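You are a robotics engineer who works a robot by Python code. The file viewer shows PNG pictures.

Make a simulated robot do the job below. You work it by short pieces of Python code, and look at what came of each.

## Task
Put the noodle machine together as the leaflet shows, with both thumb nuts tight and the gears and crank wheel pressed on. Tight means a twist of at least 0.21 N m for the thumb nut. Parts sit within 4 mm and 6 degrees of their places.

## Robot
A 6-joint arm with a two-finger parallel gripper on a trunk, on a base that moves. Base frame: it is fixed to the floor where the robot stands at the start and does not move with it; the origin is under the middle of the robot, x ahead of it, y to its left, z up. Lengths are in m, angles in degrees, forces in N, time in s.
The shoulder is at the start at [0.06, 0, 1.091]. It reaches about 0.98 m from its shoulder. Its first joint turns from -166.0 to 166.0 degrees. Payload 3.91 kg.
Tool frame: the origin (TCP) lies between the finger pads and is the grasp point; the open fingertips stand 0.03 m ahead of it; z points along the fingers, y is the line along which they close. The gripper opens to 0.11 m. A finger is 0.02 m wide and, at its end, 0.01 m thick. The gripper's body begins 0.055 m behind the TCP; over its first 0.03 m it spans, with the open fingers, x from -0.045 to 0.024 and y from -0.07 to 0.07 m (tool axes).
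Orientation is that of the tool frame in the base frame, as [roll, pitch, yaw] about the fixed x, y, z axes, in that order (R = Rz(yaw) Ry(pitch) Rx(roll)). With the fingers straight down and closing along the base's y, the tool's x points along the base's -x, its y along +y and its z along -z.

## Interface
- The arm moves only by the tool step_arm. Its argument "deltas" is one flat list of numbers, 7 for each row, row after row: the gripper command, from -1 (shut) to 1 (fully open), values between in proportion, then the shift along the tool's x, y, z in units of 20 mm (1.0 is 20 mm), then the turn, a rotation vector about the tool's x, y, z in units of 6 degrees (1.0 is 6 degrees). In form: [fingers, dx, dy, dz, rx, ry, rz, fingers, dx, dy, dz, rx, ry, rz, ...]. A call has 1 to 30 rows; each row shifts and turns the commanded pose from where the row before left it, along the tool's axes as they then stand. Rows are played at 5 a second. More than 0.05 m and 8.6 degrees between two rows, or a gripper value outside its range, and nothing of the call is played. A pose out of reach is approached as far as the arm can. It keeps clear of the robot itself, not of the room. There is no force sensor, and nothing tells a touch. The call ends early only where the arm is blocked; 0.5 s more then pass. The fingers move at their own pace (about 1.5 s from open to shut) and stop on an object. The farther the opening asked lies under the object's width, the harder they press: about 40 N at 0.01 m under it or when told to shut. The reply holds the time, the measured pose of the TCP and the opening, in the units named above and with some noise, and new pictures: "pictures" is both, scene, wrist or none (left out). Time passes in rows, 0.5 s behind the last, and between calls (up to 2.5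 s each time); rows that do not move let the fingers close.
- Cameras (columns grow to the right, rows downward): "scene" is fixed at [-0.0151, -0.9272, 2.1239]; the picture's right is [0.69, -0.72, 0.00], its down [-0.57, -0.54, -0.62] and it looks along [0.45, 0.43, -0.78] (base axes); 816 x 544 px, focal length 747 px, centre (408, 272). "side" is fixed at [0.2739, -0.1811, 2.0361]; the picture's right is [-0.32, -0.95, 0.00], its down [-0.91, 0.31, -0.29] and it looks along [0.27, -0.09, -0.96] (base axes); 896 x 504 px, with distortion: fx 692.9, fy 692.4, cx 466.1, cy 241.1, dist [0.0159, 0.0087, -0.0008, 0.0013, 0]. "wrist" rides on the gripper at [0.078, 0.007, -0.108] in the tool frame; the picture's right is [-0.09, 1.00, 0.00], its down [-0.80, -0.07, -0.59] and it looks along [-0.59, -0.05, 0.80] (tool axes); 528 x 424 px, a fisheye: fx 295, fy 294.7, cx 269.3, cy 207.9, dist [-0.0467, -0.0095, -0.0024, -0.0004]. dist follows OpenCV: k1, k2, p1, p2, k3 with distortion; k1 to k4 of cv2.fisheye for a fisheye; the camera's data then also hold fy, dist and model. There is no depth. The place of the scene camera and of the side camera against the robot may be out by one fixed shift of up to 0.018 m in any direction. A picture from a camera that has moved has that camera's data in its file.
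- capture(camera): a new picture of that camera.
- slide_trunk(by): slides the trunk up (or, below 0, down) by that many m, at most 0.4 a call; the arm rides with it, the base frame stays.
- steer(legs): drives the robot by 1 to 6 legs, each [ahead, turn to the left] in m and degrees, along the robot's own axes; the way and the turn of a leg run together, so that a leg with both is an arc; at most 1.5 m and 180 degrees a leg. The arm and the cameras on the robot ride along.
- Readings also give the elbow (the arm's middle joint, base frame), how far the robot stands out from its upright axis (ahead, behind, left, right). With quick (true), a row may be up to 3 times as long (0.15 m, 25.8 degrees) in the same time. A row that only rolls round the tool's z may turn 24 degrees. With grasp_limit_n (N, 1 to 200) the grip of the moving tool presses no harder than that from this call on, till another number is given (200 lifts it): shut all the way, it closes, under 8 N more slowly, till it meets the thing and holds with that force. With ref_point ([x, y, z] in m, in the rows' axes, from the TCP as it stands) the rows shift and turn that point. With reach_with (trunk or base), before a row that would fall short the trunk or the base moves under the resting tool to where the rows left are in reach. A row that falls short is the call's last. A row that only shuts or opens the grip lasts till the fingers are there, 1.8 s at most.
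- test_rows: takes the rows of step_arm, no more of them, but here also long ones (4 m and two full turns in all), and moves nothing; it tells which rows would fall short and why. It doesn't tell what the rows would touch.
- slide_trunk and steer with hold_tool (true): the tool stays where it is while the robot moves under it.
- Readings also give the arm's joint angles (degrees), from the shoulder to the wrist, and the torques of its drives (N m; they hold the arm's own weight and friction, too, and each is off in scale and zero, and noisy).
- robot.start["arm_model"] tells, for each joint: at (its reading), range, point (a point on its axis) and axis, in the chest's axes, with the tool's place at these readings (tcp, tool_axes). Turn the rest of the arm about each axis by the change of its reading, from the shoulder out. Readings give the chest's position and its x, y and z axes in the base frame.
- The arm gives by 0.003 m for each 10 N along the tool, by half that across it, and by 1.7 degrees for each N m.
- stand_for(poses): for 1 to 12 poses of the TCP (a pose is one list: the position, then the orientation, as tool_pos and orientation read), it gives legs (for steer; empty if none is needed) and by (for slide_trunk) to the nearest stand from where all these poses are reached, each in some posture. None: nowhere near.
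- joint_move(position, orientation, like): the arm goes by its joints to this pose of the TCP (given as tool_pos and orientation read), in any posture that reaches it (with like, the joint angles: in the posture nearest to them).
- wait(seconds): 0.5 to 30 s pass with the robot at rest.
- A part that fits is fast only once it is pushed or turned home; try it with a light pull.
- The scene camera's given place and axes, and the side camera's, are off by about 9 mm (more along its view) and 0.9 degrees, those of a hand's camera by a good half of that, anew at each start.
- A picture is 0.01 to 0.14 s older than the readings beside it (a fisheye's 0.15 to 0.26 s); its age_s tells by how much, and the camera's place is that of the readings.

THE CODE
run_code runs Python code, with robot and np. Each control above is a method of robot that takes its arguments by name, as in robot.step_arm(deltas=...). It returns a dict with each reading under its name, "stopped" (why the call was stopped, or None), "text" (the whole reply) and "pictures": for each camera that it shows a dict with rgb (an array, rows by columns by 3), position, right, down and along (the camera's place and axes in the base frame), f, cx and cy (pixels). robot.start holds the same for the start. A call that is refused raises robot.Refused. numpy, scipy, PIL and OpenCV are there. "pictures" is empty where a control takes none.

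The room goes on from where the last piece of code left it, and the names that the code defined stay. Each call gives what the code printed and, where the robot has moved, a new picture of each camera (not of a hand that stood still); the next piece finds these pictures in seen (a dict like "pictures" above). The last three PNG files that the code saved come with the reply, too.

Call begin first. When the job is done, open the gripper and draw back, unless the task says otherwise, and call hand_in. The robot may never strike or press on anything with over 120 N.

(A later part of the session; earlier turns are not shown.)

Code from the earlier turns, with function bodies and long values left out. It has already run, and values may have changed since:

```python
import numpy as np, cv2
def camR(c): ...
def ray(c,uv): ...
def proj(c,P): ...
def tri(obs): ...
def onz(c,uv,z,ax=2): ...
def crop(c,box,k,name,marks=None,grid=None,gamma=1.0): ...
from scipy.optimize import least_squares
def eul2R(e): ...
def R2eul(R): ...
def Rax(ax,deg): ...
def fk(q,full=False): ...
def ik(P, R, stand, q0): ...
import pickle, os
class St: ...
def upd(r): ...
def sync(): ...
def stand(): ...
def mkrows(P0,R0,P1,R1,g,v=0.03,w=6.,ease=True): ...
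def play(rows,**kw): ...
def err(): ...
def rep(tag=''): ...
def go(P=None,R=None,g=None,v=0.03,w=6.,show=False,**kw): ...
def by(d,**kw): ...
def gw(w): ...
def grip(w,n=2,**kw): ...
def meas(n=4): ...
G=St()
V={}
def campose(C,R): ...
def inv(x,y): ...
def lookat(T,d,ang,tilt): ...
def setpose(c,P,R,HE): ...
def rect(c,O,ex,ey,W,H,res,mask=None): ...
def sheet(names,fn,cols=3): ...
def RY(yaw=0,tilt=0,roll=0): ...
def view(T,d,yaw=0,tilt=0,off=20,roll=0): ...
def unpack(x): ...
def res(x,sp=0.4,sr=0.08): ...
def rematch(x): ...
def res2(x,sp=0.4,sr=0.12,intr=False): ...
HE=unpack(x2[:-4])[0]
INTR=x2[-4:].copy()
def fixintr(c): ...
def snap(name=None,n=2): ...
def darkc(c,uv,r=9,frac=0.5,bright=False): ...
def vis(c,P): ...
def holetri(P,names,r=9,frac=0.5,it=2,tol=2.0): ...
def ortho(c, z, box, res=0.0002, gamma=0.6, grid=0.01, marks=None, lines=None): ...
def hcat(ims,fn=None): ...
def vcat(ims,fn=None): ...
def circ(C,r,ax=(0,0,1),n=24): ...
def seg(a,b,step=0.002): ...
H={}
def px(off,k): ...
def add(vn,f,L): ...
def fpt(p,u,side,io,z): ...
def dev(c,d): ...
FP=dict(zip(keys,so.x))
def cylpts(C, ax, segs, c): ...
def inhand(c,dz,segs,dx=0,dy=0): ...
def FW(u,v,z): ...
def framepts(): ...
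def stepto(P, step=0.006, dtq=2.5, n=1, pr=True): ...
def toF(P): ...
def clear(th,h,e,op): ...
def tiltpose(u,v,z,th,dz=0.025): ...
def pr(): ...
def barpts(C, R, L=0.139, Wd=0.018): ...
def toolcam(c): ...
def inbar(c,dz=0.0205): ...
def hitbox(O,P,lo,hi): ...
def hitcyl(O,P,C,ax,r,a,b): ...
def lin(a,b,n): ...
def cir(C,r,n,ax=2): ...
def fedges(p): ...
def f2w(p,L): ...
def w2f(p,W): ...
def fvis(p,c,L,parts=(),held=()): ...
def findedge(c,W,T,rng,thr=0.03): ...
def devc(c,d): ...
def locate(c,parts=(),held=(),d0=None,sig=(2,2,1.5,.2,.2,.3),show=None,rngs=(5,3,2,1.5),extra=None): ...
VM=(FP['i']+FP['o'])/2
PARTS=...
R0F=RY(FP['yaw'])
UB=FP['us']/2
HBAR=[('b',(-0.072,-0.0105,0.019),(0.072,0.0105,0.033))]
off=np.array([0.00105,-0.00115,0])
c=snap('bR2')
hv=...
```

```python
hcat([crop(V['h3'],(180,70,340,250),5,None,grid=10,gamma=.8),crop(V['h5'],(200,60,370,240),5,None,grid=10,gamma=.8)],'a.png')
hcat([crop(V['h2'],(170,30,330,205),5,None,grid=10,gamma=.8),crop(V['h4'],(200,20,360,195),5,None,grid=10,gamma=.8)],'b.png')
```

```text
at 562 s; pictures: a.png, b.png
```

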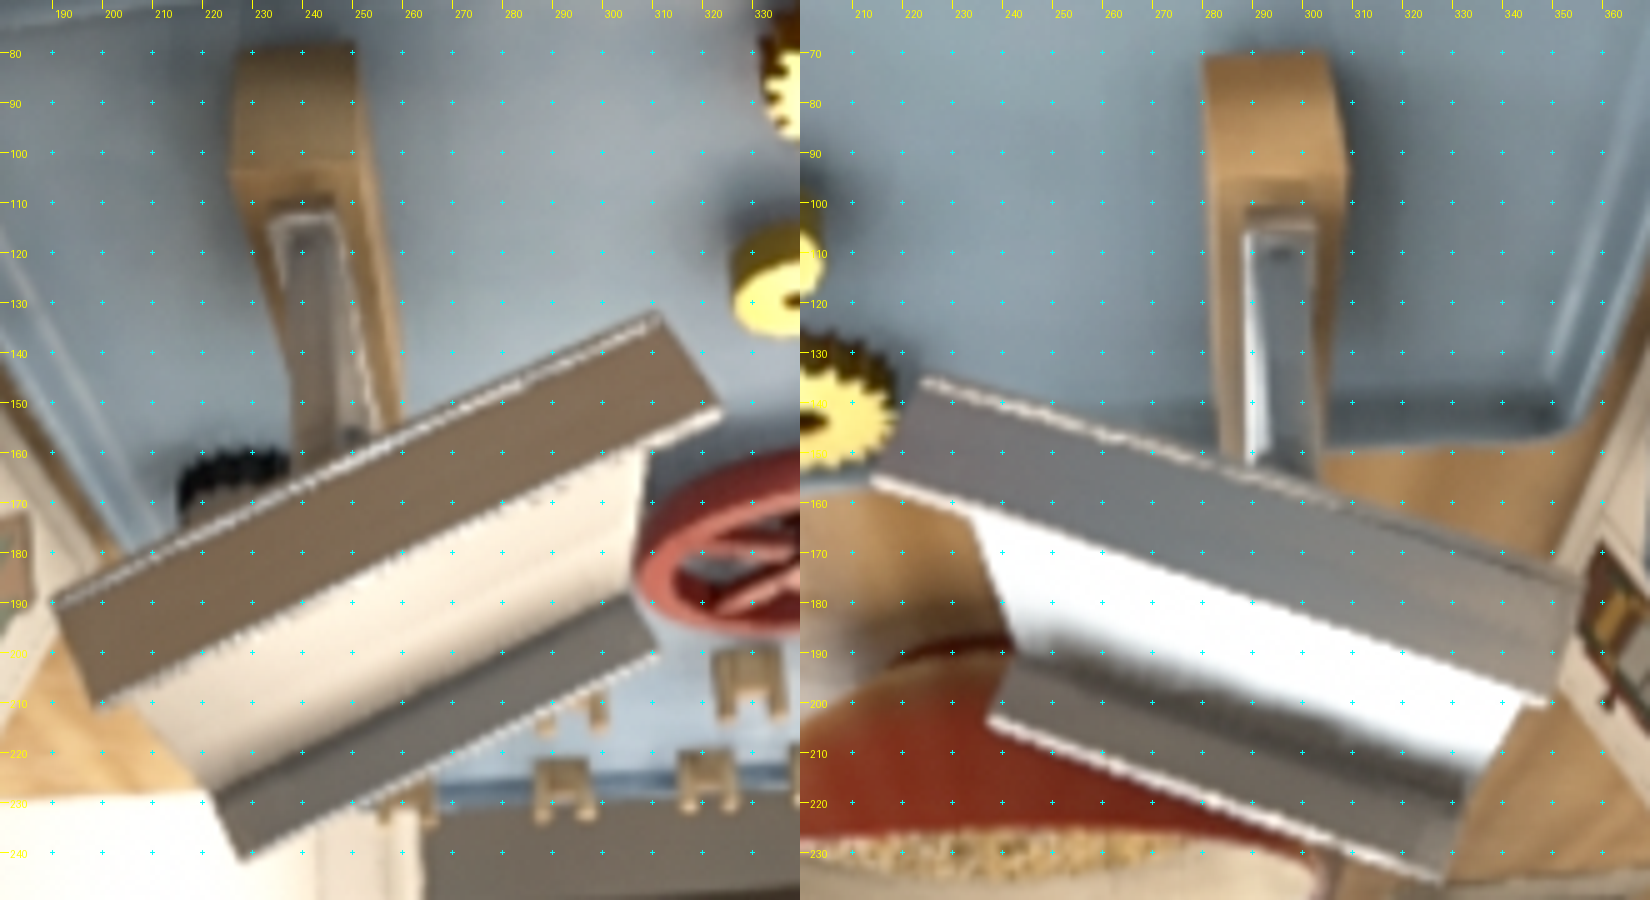

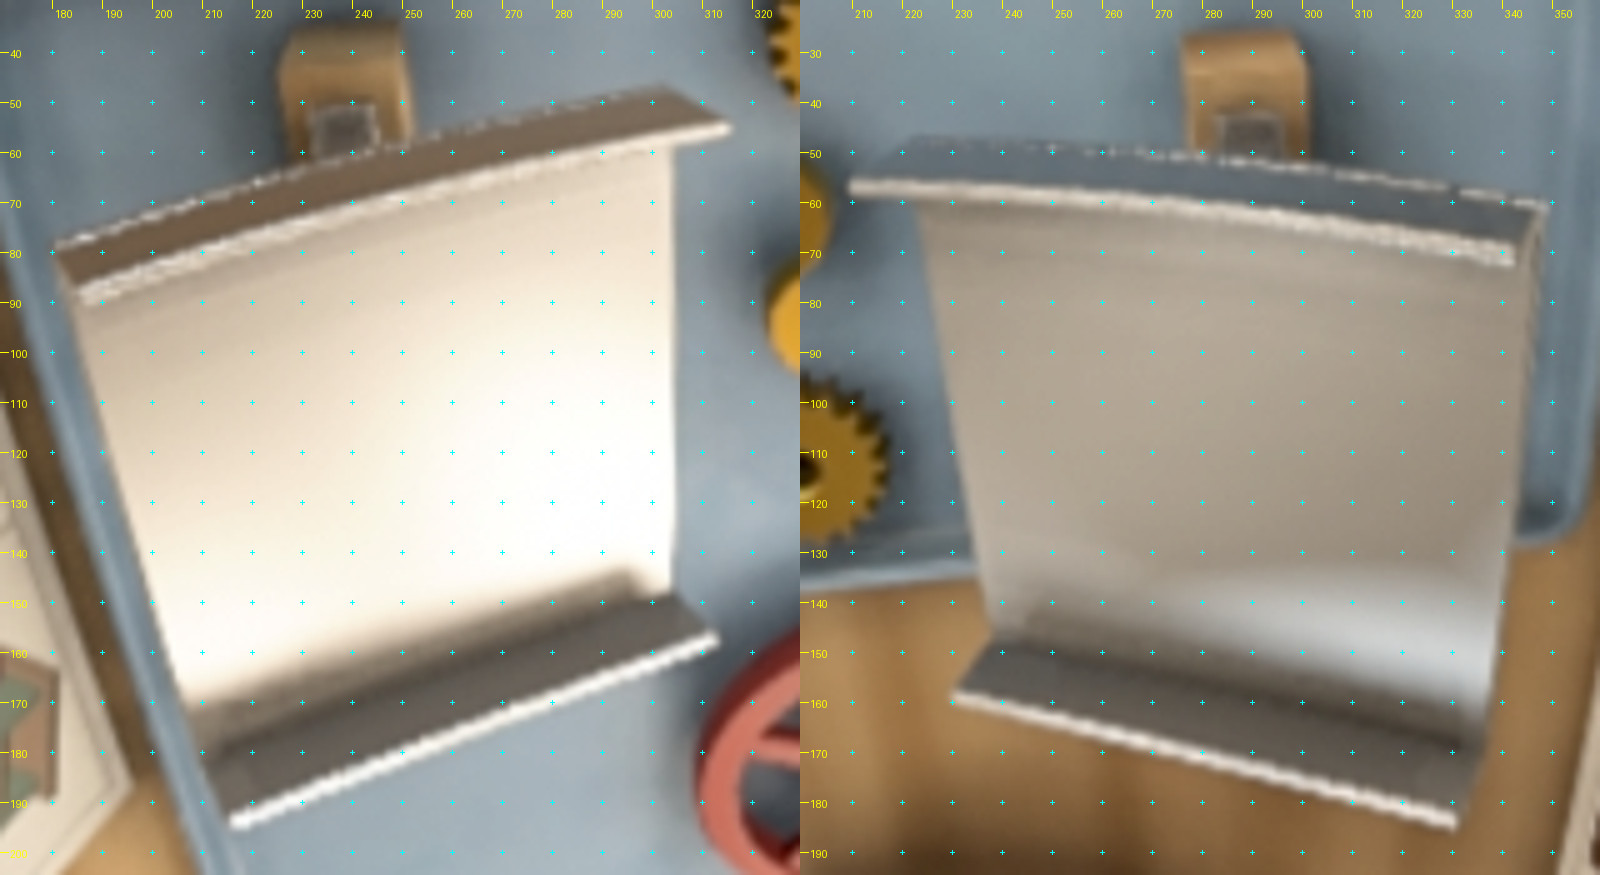

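```python
p3=px((180,70),5); p5=lambda x,y:px((200,60),5)(x-800,y); p2=px((170,30),5); p4=lambda x,y:px((200,20),5)(x-800,y)
CH={}
for n,o in {'Rfront_top':[('h3',p3(722,412)),('h2',p2(732,128)),('h5',p5(988,720)),('h4',p4(953,696))],
 'Rrear_top':[('h3',p3(92,708)),('h2',p2(80,297)),('h5',p5(1443,880)),('h4',p4(1458,823))],
 'Lfront_top':[('h3',p3(660,655)),('h2',p2(719,640)),('h5',p5(871,480)),('h4',p4(849,186))],
 'Lrear_top':[('h3',p3(241,860)),('h2',p2(231,825)),('h5',p5(1546,702)),('h4',p4(1514,258))],
 'Rfront_bot':[('h3',p3(657,312)),('h2',p2(665,85))],'Rrear_bot':[('h3',p3(52,603)),('h2',p2(53,245))],
 'Lfront_bot':[('h5',p5(922,376)),('h4',p4(913,136))],'Lrear_bot':[('h5',p5(1582,580)),('h4',p4(1548,203))],
 'barR':[('h3',p3(303,213)),('h2',p2(344,105))],'barL':[('h5',p5(1281,230)),('h4',p4(1251,113))],
 'blockR':[('h3',p3(294,165)),('h2',p2(344,70))],'blockL':[('h5',p5(1276,176)),('h4',p4(1247,66))],
 'handle':[('h5',(96,106)),('h0',(404,100)),('h3',(358,203))]}.items():
    CH[n],e=tri([(V[a],b) for a,b in o]); print(n,CH[n],np.round(np.linalg.norm(e,axis=1),1))
HN=['h0','h1','h2','h3','h4','h5']
for n in['nutA','nutB','gearB','gearK','wheel']: print(n,*holetri(H[n],['h0','h1','h2','h4'],r=8))
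```

```text
Rfront_top [ 0.6395 -0.2304  0.9421] [0.4 1.3 0.2 0.9]
Rrear_top [ 0.7305 -0.2319  0.982 ] [0.5 1.9 0.9 0.6]
Lfront_top [ 0.6412 -0.1231  0.9419] [0.6 1.5 0.1 1.1]
Lrear_top [ 0.7318 -0.1246  0.9817] [0.6 1.  0.8 1. ]
Rfront_bot [ 0.6469 -0.232   0.9255] [0.3 0.3]
Rrear_bot [ 0.7367 -0.2331  0.9658] [0.2 0.2]
Lfront_bot [ 0.6494 -0.1215  0.9261] [0.9 0.9]
Lrear_bot [ 0.7406 -0.1241  0.9649] [0.9 0.9]
barR [ 0.7018 -0.2209  0.8931] [0.3 0.3]
barL [ 0.7048 -0.1345  0.8943] [0.5 0.5]
blockR [ 0.7021 -0.2259  0.8863] [0.9 0.8]
blockL [ 0.7047 -0.1264  0.8891] [0.8 0.7]
handle [ 0.5729 -0.0635  0.9263] [2.4 4.3 2.6]
nutA [ 0.5214 -0.1935  0.8738] {'h0': (-1.0, 0.1), 'h2': (-0.6, 0.2), 'h4': (-0.5, -0.2)}
nutB [ 0.6057 -0.1535  0.8741] {'h0': (-0.5, -0.0), 'h1': (-0.6, 0.0), 'h2': (-0.7, 0.4), 'h4': (-0.8, -0.3)}
gearB [ 0.5976 -0.2191  0.8682] {'h0': (-0.6, 0.4), 'h1': (-1.0, -0.1), 'h2': (-0.6, 0.5), 'h4': (-0.6, -0.8)}
gearK [ 0.7321 -0.0608  0.8931] {'h1': (0.2, 0.5), 'h2': (0.4, -0.3)}
wheel [ 0.5734 -0.0034  0.8784] {'h0': (-0.3, -0.3), 'h2': (-0.1, 0.3)}
at 562 s; pictures: none, as the robot has not moved
```

```python
lib7=r'''
def fitcircle(c,C,r,n=40,rngs=(6,3,2),ok_=None,fixr=False,thr=0.03):
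    # circle in a plane z=const of the frame in which c is posed; returns centre,r
    C=np.array(C,float)
    for rng in rngs:
        P,T=cir(C,r,n)
        if ok_ is not None: m=ok_(P); P=P[m]; T=T[m]
        q,nn,ok,w=findedge(c,P,T,rng,thr); Q=onz(c,q[ok],C[2]); w=w[ok]
        so=least_squares(lambda x:np.r_[(np.linalg.norm(Q[:,:2]-x[:2]/1000,axis=1)*1000-x[2])*w/0.2,(x[2]-r*1000)*(100 if fixr else 0.01)],np.r_[C[:2],r]*1000,loss='cauchy')
        C[:2]=so.x[:2]/1000; r=so.x[2]/1000
    return C,r,int(ok.sum()),round(float(np.median(abs(so.fun))*.2),2)
def toolcam(c): return setpose(dict(c),np.zeros(3),np.eye(3),HE)
def pr(): 
    e,a=err(); print(G.P.round(4),'e',e.round(1),'a',a.round(1),'tq',G.tq[[0,1,3,4,5,6]].round(2),'w',G.w)
'''
open('lib7.py','w').write(lib7); exec(lib7)
go([0.5214,-0.1935,1.0],RY(0),g=gw(0.05)); go([0.5214,-0.1935,0.93],v=0.015); meas(1); c=snap('nApre')
a=fitcircle(c,[0.5214,-0.1935,0.874],0.0045,n=20); b=fitcircle(c,[0.5214,-0.1935,0.874],0.015); print(a,b)
crop(c,(220,95,310,185),10,'a.png',marks=proj(c,np.r_[circ(a[0],a[1]),circ(b[0],b[1])]),grid=20)
```

```text
(array([ 0.5222, -0.1925,  0.874 ]), np.float64(0.00398737736925281), 20, 0.06) (array([ 0.5217, -0.1925,  0.874 ]), np.float64(0.01471262521423376), 40, 0.11)
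at 566 s; pictures: scene, wrist, side, a.png
```

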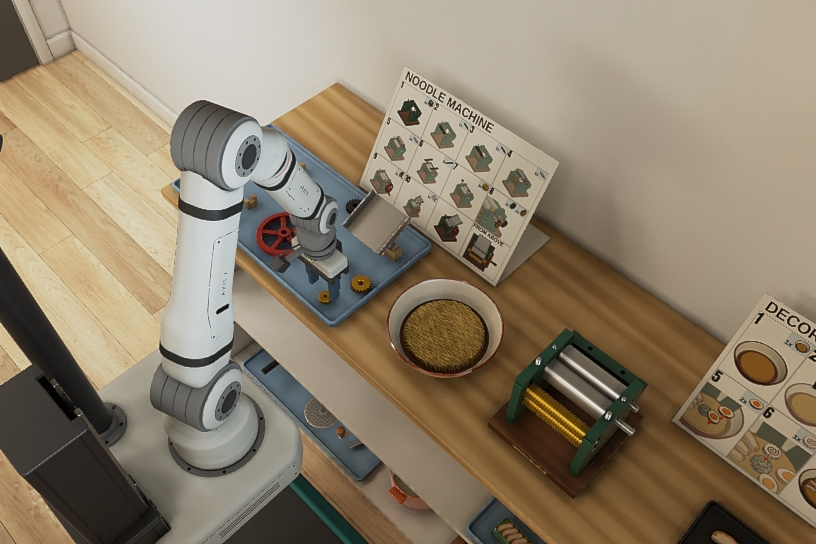

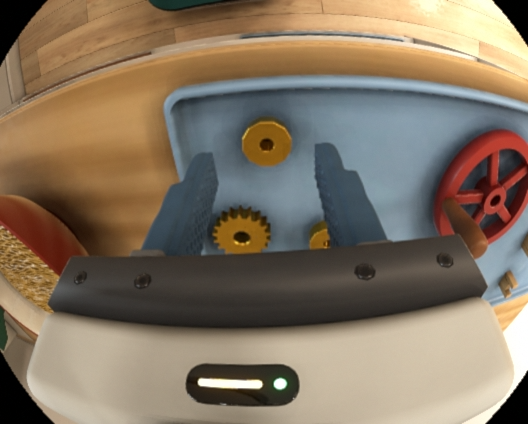

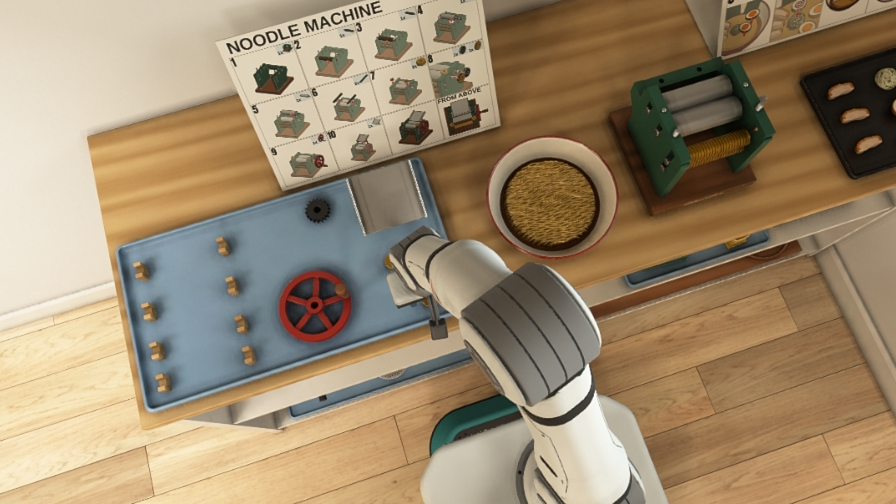

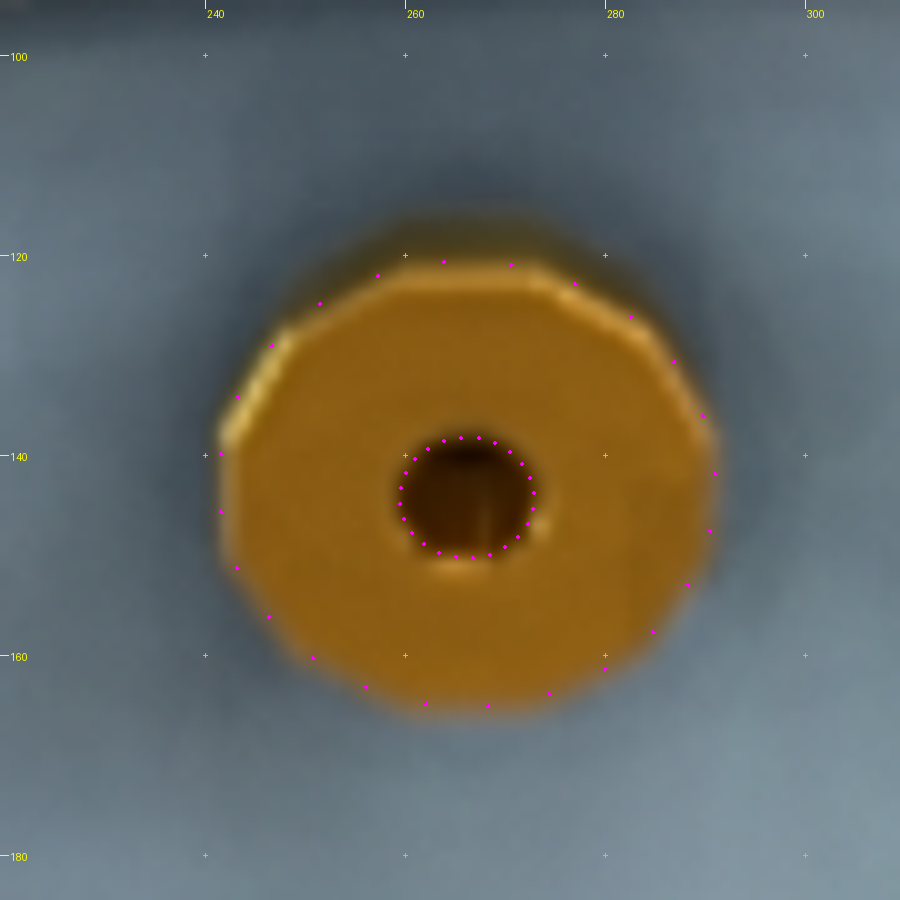

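```python
def polyang(c,C,r,n=12):
    P,T=cir(C,r,144); q,nn,ok,w=findedge(c,P,T,2.5); Q=onz(c,q[ok],C[2])-C; rr=np.hypot(Q[:,0],Q[:,1]); th=np.arctan2(Q[:,1],Q[:,0])
    A=np.c_[np.ones_like(th),np.cos(th),np.sin(th),np.cos(2*th),np.sin(2*th),np.cos(n*th),np.sin(n*th)]
    so=least_squares(lambda x:(A@x-rr*1000)/0.15,np.r_[r*1000,np.zeros(6)],loss='cauchy'); x=so.x
    ang=np.degrees(np.arctan2(-x[6],-x[5]))/n   # direction of a flat's normal
    return round(ang,1),round(float(np.hypot(x[5],x[6])),3)
ang=polyang(c,b[0],b[1]); print(ang)
NA=np.array([0.522,-0.1925]); 
go([*NA,0.92],RY(ang[0])); go([*NA,0.8927],v=0.006); meas(1); pr(); grip(0.0,3); meas(1); pr()
by([0,0,0.02],v=0.006); by([0,0,0.08]); meas(1); pr(); c=snap('nAup'); ct=toolcam(c)
a=fitcircle(ct,[0,0,0.0185],0.004,n=20); b=fitcircle(ct,[0,0,0.0185],0.0147,n=60,ok_=lambda P:abs(P[:,1])<0.011); print(a,b,polyang(ct,b[0],b[1]))
crop(c,(215,120,315,220),9,'a.png',marks=proj(ct,np.r_[circ(a[0],a[1]),circ(b[0],b[1])]),grid=20)
```

```text
(np.float64(-4.5), 0.147)
[ 0.522  -0.1925  0.8927] e [-3.6 -1.1 -0.6] a [ 0.2 -0.3  0.2] tq [  1.57 -12.82  -3.51   0.15   0.18   0.03] w 0.0503
[ 0.522  -0.1925  0.8927] e [-3.4 -1.  -0.9] a [ 0.2 -0.2  0.2] tq [  1.66 -12.76  -3.71   0.12   0.14   0.04] w 0.0283
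[ 0.522  -0.1925  0.9927] e [-1.8  0.1 -0.9] a [ 0.2 -0.2  0.2] tq [  1.67 -10.11  -6.03   0.13   0.14   0.04] w 0.0283
(array([0.0002, 0.0004, 0.0185]), np.float64(0.004069345830672257), 20, 0.06) (array([-0.0001,  0.0004,  0.0185]), np.float64(0.014121753464260796), 33, 0.12) (np.float64(0.1), 0.189)
at 574 s; pictures: scene, wrist, side, a.png
```

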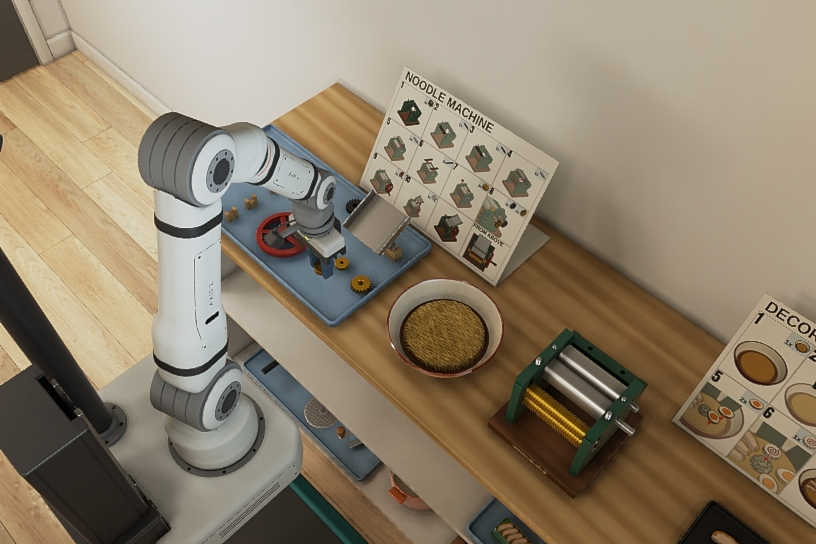

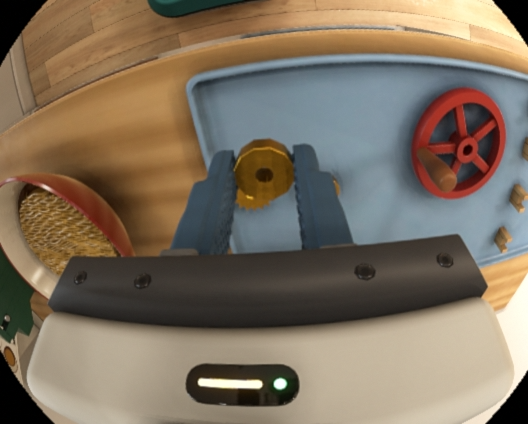

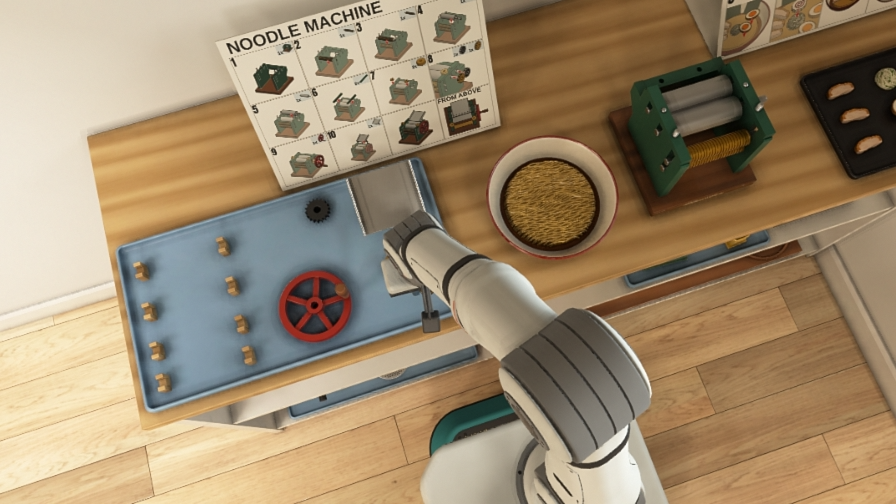

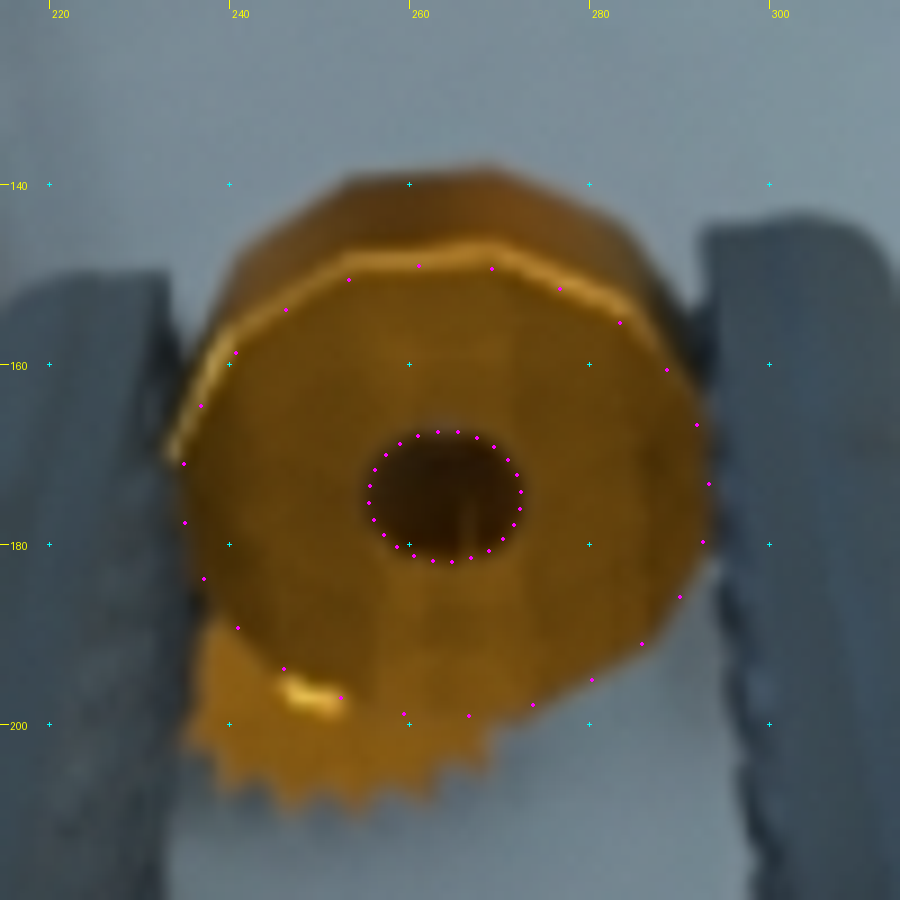

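```python
HE=(HE[0]-np.array([0,0.0004,0]),HE[1]); pickle.dump((HE,INTR),open('he.pkl','wb'))
for n in V: setpose(V[n],V[n]['cP'],V[n]['cR'],HE)
HNUT=[('c',(0,0,0),(0,0,1),0.0165,0.017,0.036)]
for sg in(-1,1):
    PARTS.append(('c',(FP['us'],sg*VM,0),(0,0,1),0.0036,1.02,1.036))
def barextra(sides=(-1,1),z=1.0206):
    E=[]
    for sg in sides:
        for dv in(-0.009,0.009): E.append(lin((UB-0.067,sg*VM+dv,z),(UB+0.067,sg*VM+dv,z),25))
        for du in(-0.0695,0.0695): E.append(lin((UB+du,sg*VM-0.007,z),(UB+du,sg*VM+0.007,z),4))
    return np.concatenate([e[0] for e in E]),np.concatenate([e[1] for e in E])
SL=FW(FP['us'],VM,0); SR=FW(FP['us'],-VM,0)
go([0.52,-0.25,1.14]); go([0.58,-0.6,1.14],RY(30),w=8); go(SL+[0,0,1.10],RY(0),w=8); go(SL+[0,0,1.078],v=0.008); meas(1); c=snap('nL0'); d0=locate(c,PARTS,HNUT,show=('a.png',(20,0,380,260),3))
go(R=RY(90),w=8); meas(1); c=snap('nL1'); d1=locate(c,PARTS,HNUT,show=('b.png',(80,0,440,260),3))
go(R=RY(125),w=8); meas(1); c=snap('nL2'); d2=locate(c,PARTS,HNUT,show=('c.png',(80,0,440,260),3)); rep()
```

```text
locate: true-cmd [-0.91  1.17 -0.34 -0.12  0.04  0.17] sd [0.31 0.39 0.47 0.2  0.1  0.12] n 85 mad 0.18
locate: true-cmd [-0.97 -0.16  0.59 -0.01  0.36 -0.02] sd [0.37 0.31 0.47 0.15 0.19 0.09] n 99 mad 0.13
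locate: true-cmd [-1.21  0.7  -0.76  0.    0.06  0.06] sd [0.27 0.29 0.53 0.16 0.16 0.07] n 66 mad 0.11
 cmd [ 0.6107 -0.6434  1.078 ] err mm [-2.1  0.8 -0.5] deg [0.16 0.12 0.3 ] w 0.0283 q [  37.   27.    0.   92.    0.   61. -163.] tq [  1.48 -17.29  -0.45  -8.44   0.15   0.14   0.08]
at 590 s; pictures: scene, wrist, side, a.png, b.png, c.png
```

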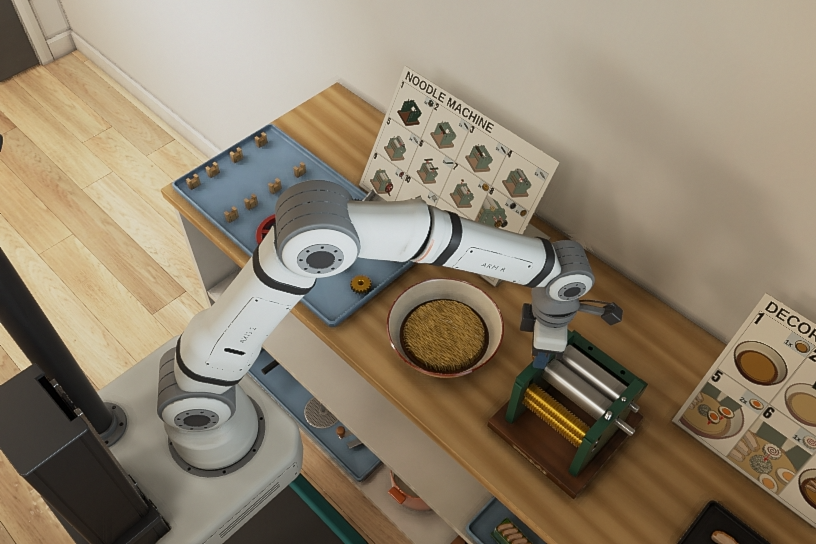

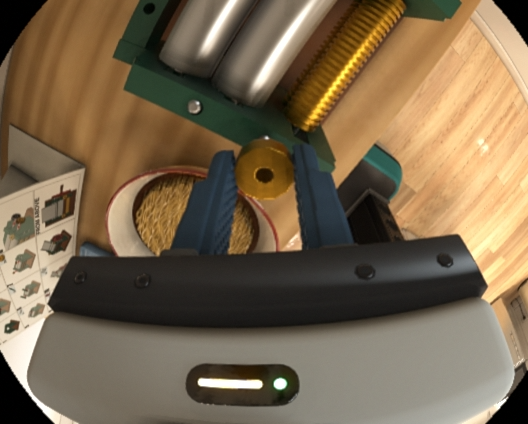

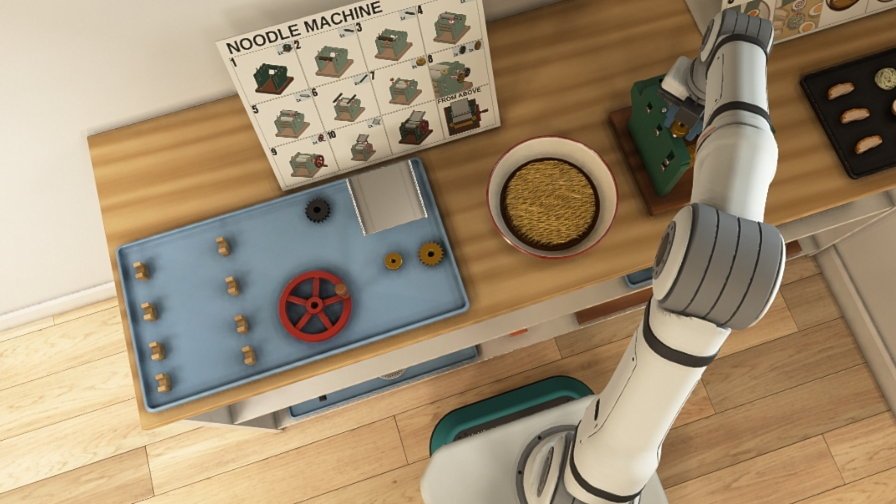

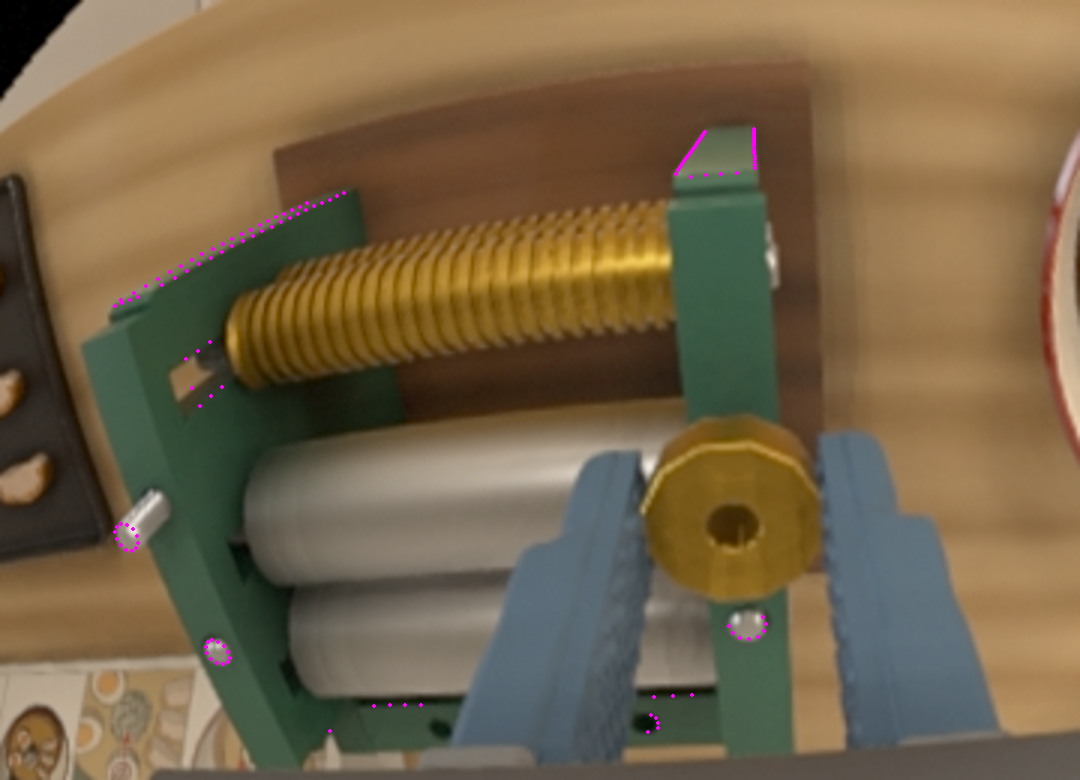

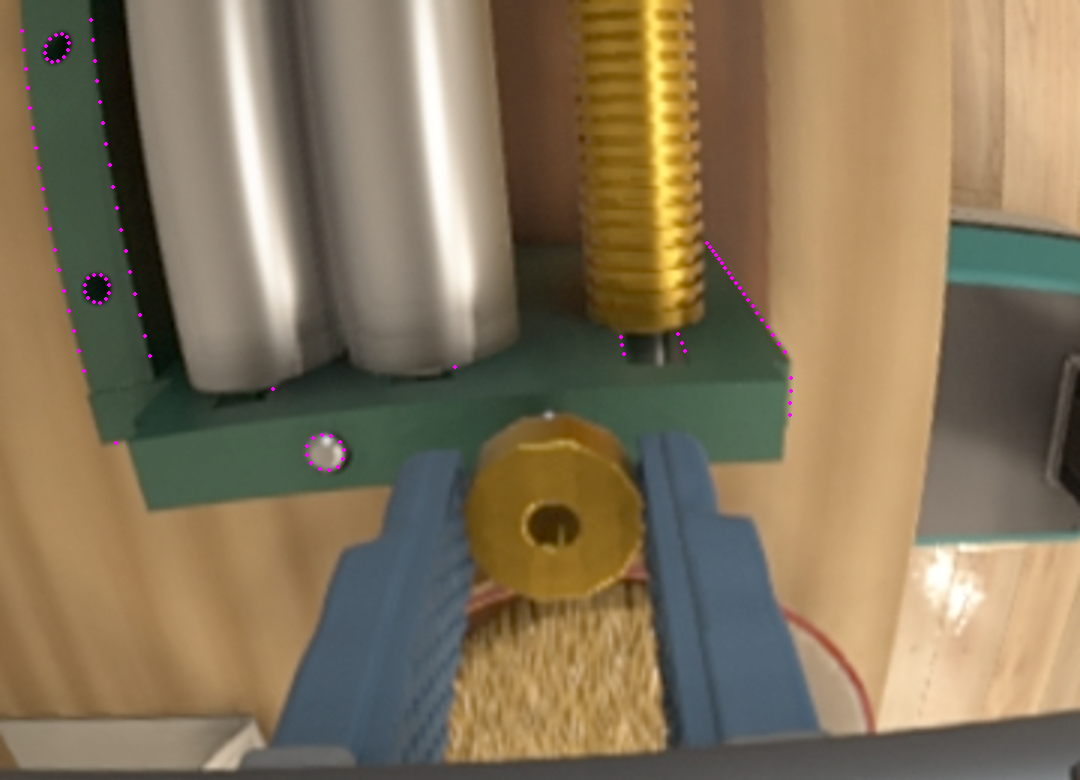

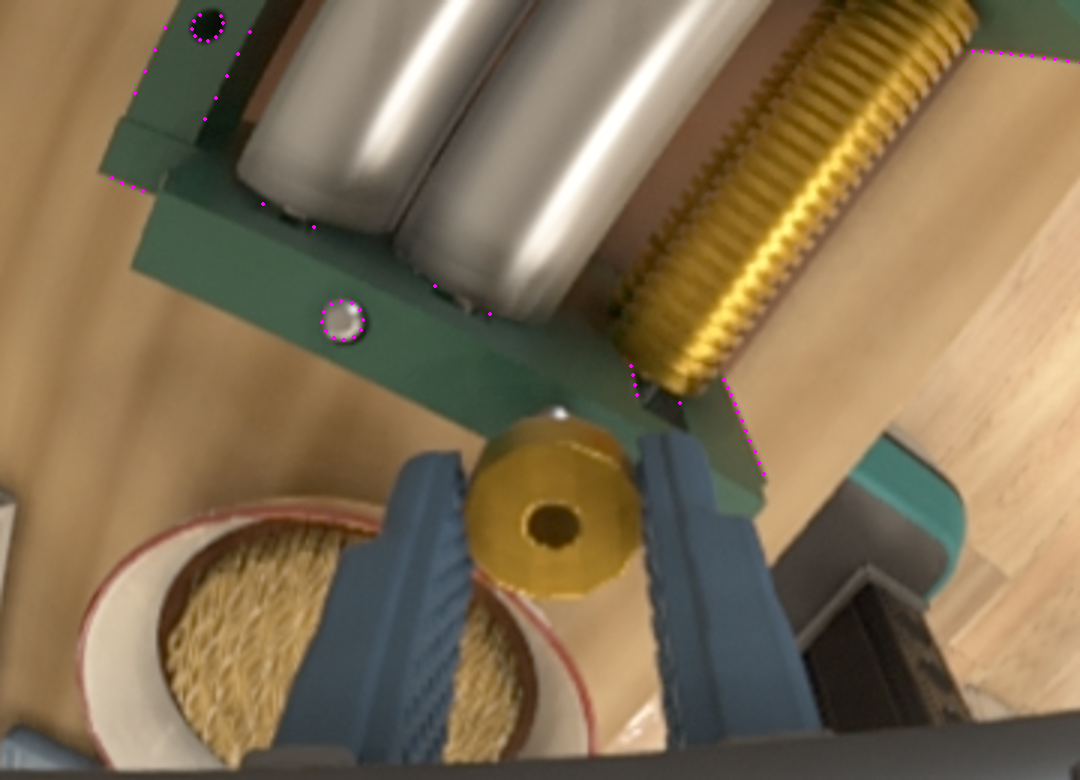

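```python
CL=SL+[0.001,-0.0006,0]
go(CL+[0,0,1.076],v=0.002)
ok=stepto(CL+[0,0,1.060],0.001,dtq=2.2)
c=snap('nL3'); d=locate(c,PARTS,HNUT,show=('a.png',(140,40,380,240),4))
```

```text
[ 0.6117 -0.644   1.075 ] e [-1.9  0.6 -0.9] a [0.2 0.  0.2] tq [  1.59 -17.42  -8.4    0.13   0.18   0.04] w 0.0283
[ 0.6117 -0.644   1.074 ] e [-1.7  0.6 -0.4] a [0.1 0.2 0.1] tq [  1.7  -17.43  -8.38   0.12   0.13  -0.02] w 0.0283
[ 0.6117 -0.644   1.073 ] e [-2.   0.8 -0.9] a [0.1 0.2 0.1] tq [  1.66 -17.14  -8.44   0.15   0.19   0.02] w 0.0283
[ 0.6117 -0.644   1.072 ] e [-1.8  0.8 -0.3] a [0.1 0.2 0.1] tq [  1.47 -17.31  -8.32   0.13   0.17   0.04] w 0.0283
[ 0.6117 -0.644   1.071 ] e [-1.2  0.2 -0.6] a [0.1 0.2 0.1] tq [  1.83 -17.29  -8.41   0.09   0.19   0.06] w 0.0283
[ 0.6117 -0.644   1.07  ] e [-1.5 -0.2  0.2] a [ 0.1 -0.  -0. ] tq [  2.46 -16.02  -7.03  -0.27   0.29   0.  ] w 0.0283
[ 0.6117 -0.644   1.069 ] e [-2.7  1.7  0.3] a [0.1 0.1 0.1] tq [  1.99 -17.24  -7.98  -0.08   0.5    0.05] w 0.0283
[ 0.6117 -0.644   1.068 ] e [-1.6 -0.   1. ] a [0.2 0.1 0.1] tq [  1.74 -17.38  -8.46   0.14   0.13   0.  ] w 0.0283
[ 0.6117 -0.644   1.067 ] e [-1.7 -1.5 -1.3] a [0.2 0.1 0.1] tq [  1.33 -17.56  -8.73   0.11   0.16   0.  ] w 0.0283
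[ 0.6117 -0.644   1.066 ] e [-1.7 -1.5 -0.2] a [0.2 0.1 0.1] tq [  1.77 -17.62  -8.58   0.11   0.13   0.01] w 0.0283
[ 0.6117 -0.644   1.065 ] e [-2.2  0.3 -0.3] a [0.1 0.1 0.1] tq [  1.63 -17.36  -7.88  -0.03   0.5    0.06] w 0.0283
[ 0.6117 -0.644   1.064 ] e [-2.8  0.9 -1. ] a [0.2 0.1 0.2] tq [  1.62 -17.39  -8.47   0.12   0.16   0.04] w 0.0283
[ 0.6117 -0.644   1.063 ] e [-2.7  0.8 -0. ] a [0.2 0.  0.1] tq [  1.48 -17.51  -8.42   0.12   0.16   0.04] w 0.0283
[ 0.6117 -0.644   1.062 ] e [-1.7  0.3  0.1] a [0.2 0.  0.1] tq [  2.13 -18.45  -8.9   -0.01   0.22  -0.01] w 0.0283
[ 0.6117 -0.644   1.061 ] e [-1.7  0.3  1.1] a [ 0.1 -0.   0.1] tq [  2.87 -17.52  -6.68  -0.2    0.52  -0.05] w 0.0283
[ 0.6117 -0.644   1.06  ] e [-1.7  0.3  2.1] a [ 0.1 -0.   0.1] tq [  3.12 -15.89  -7.2   -0.54   0.16   0.02] w 0.0283
locate: true-cmd [-0.93  0.87  1.09  0.02  0.03  0.05] sd [0.22 0.26 0.5  0.16 0.15 0.06] n 63 mad 0.08
at 606 s; pictures: scene, wrist, side, a.png
```

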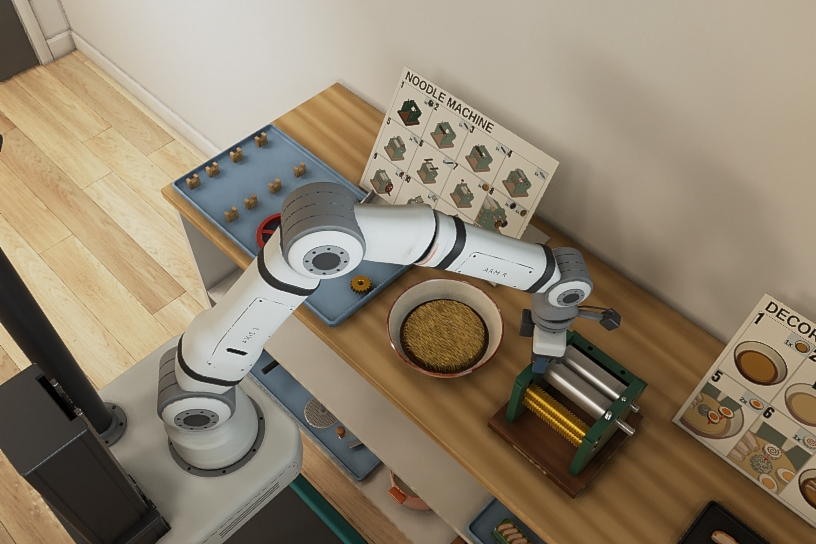

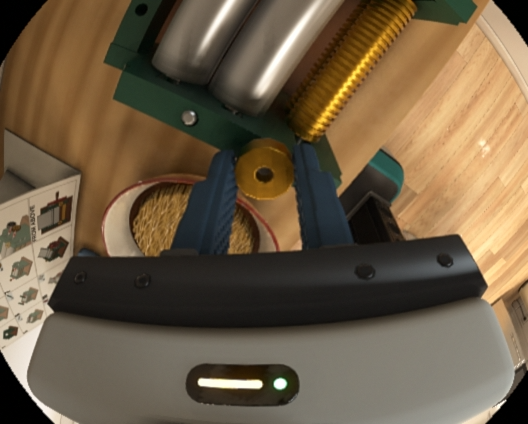

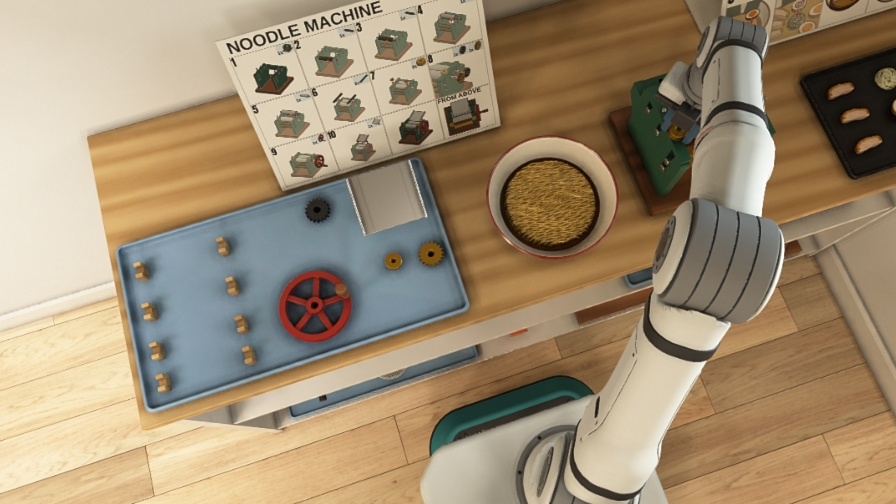

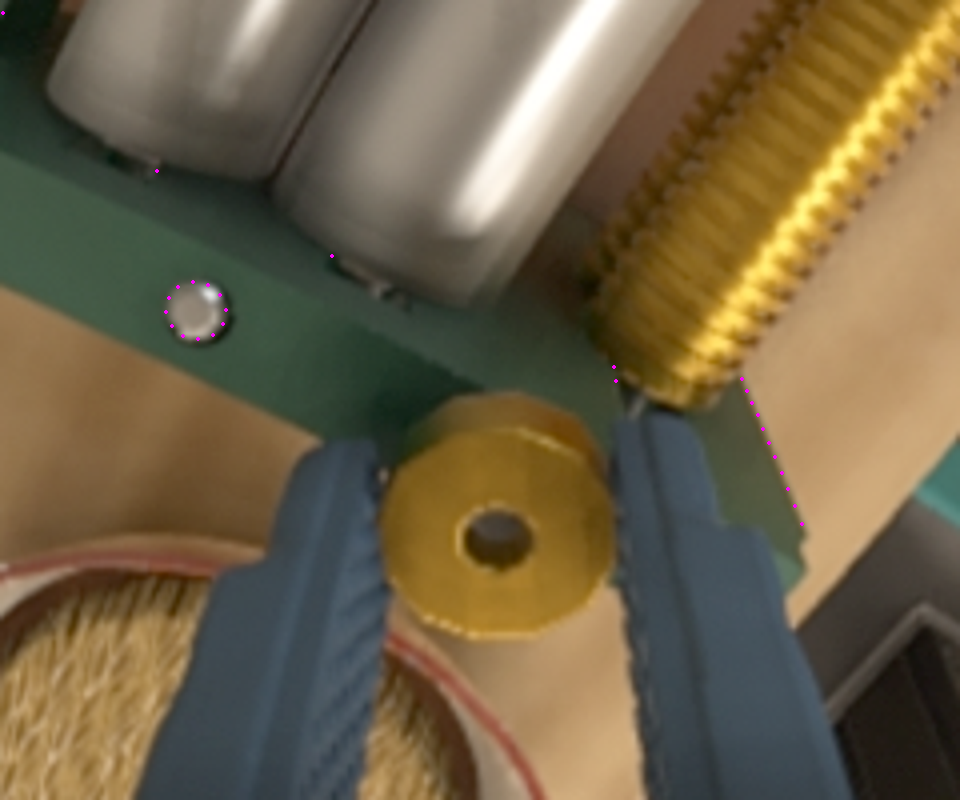

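```python
G.yaw=125.
def turn(dyaw,dz=0,w=6.):
    n=max(1,int(np.ceil(abs(dyaw)/w)))
    play([[G.g,0,0,-dz/n/0.02,0,0,-dyaw/n/6]]*n); G.yaw+=dyaw
def screw(total,step=30,pitch=0.0015,tlim=0.2):
    for i in range(int(round(total/step))):
        turn(-step,-pitch*step/360); meas(2); print('yaw',round(G.yaw),'J7',G.q[6].round(1),end=' '); pr()
        if abs(G.tq[6]-0.03)>tlim: print('torque'); return False
    return True
screw(330)
c=snap('nL4'); d=locate(c,PARTS,HNUT,show=('a.png',(140,40,380,240),4))
```

```text
yaw 95 J7 -133.1 [ 0.6117 -0.644   1.0599] e [-1.7  0.3  2.1] a [ 0.2 -0.1  0.2] tq [  3.   -16.02  -6.07  -0.37   0.72   0.04] w 0.0283
yaw 65 J7 -103.1 [ 0.6117 -0.644   1.0598] e [-1.7  0.3  2.1] a [ 0.3 -0.1  0.1] tq [  3.4  -15.86  -7.02  -0.51   0.22   0.04] w 0.0283
yaw 35 J7 -72.9 [ 0.6117 -0.644   1.0596] e [-1.7  0.3  2.2] a [0.1 0.1 0. ] tq [  3.36 -15.7   -6.96  -0.66   0.34   0.11] w 0.0283
yaw 5 J7 -43.1 [ 0.6117 -0.644   1.0595] e [-1.7  0.4  2.2] a [-0.  -0.2  0.2] tq [  3.4  -16.07  -5.62  -0.28   0.65  -0.02] w 0.0283
yaw -25 J7 -12.9 [ 0.6117 -0.644   1.0594] e [-1.8  0.4  2.2] a [-0.1 -0.1  0.1] tq [  3.19 -16.2   -5.92  -0.41   0.91   0.08] w 0.0283
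yaw -55 J7 16.9 [ 0.6117 -0.644   1.0593] e [-2.1  1.   1.5] a [-0.2 -0.   0.2] tq [  3.14 -15.58  -6.07  -0.55   0.92   0.06] w 0.0283
yaw -85 J7 47.3 [ 0.6117 -0.644   1.0591] e [-2.1  0.9  1.6] a [-0.1  0.  -0. ] tq [  2.96 -16.27  -6.81  -0.58   0.97   0.07] w 0.0283
yaw -115 J7 77.2 [ 0.6117 -0.644   1.059 ] e [-2.1  1.   1.6] a [-0.1 -0.   0.1] tq [  3.16 -17.    -6.5   -0.34   0.93   0.05] w 0.0283
yaw -145 J7 107.1 [ 0.6117 -0.644   1.0589] e [-2.1  0.9  1.6] a [-0.1  0.1  0.2] tq [  3.   -16.77  -6.64  -0.45   0.93   0.1 ] w 0.0283
yaw -175 J7 137.2 [ 0.6117 -0.644   1.0588] e [-2.1  0.9  1.6] a [0.  0.  0.2] tq [  2.98 -16.63  -6.56  -0.5    0.91   0.09] w 0.0283
yaw -205 J7 167.2 [ 0.6117 -0.644   1.0586] e [-2.1  0.9  1.7] a [ 0. -0.  0.] tq [  3.04 -16.86  -6.64  -0.42   0.92   0.08] w 0.0283
locate: true-cmd [-0.93  0.43  2.53  0.08 -0.04 -0.18] sd [0.2  0.29 0.48 0.2  0.19 0.07] n 41 mad 0.26
at 632 s; pictures: scene, wrist, side, a.png
```

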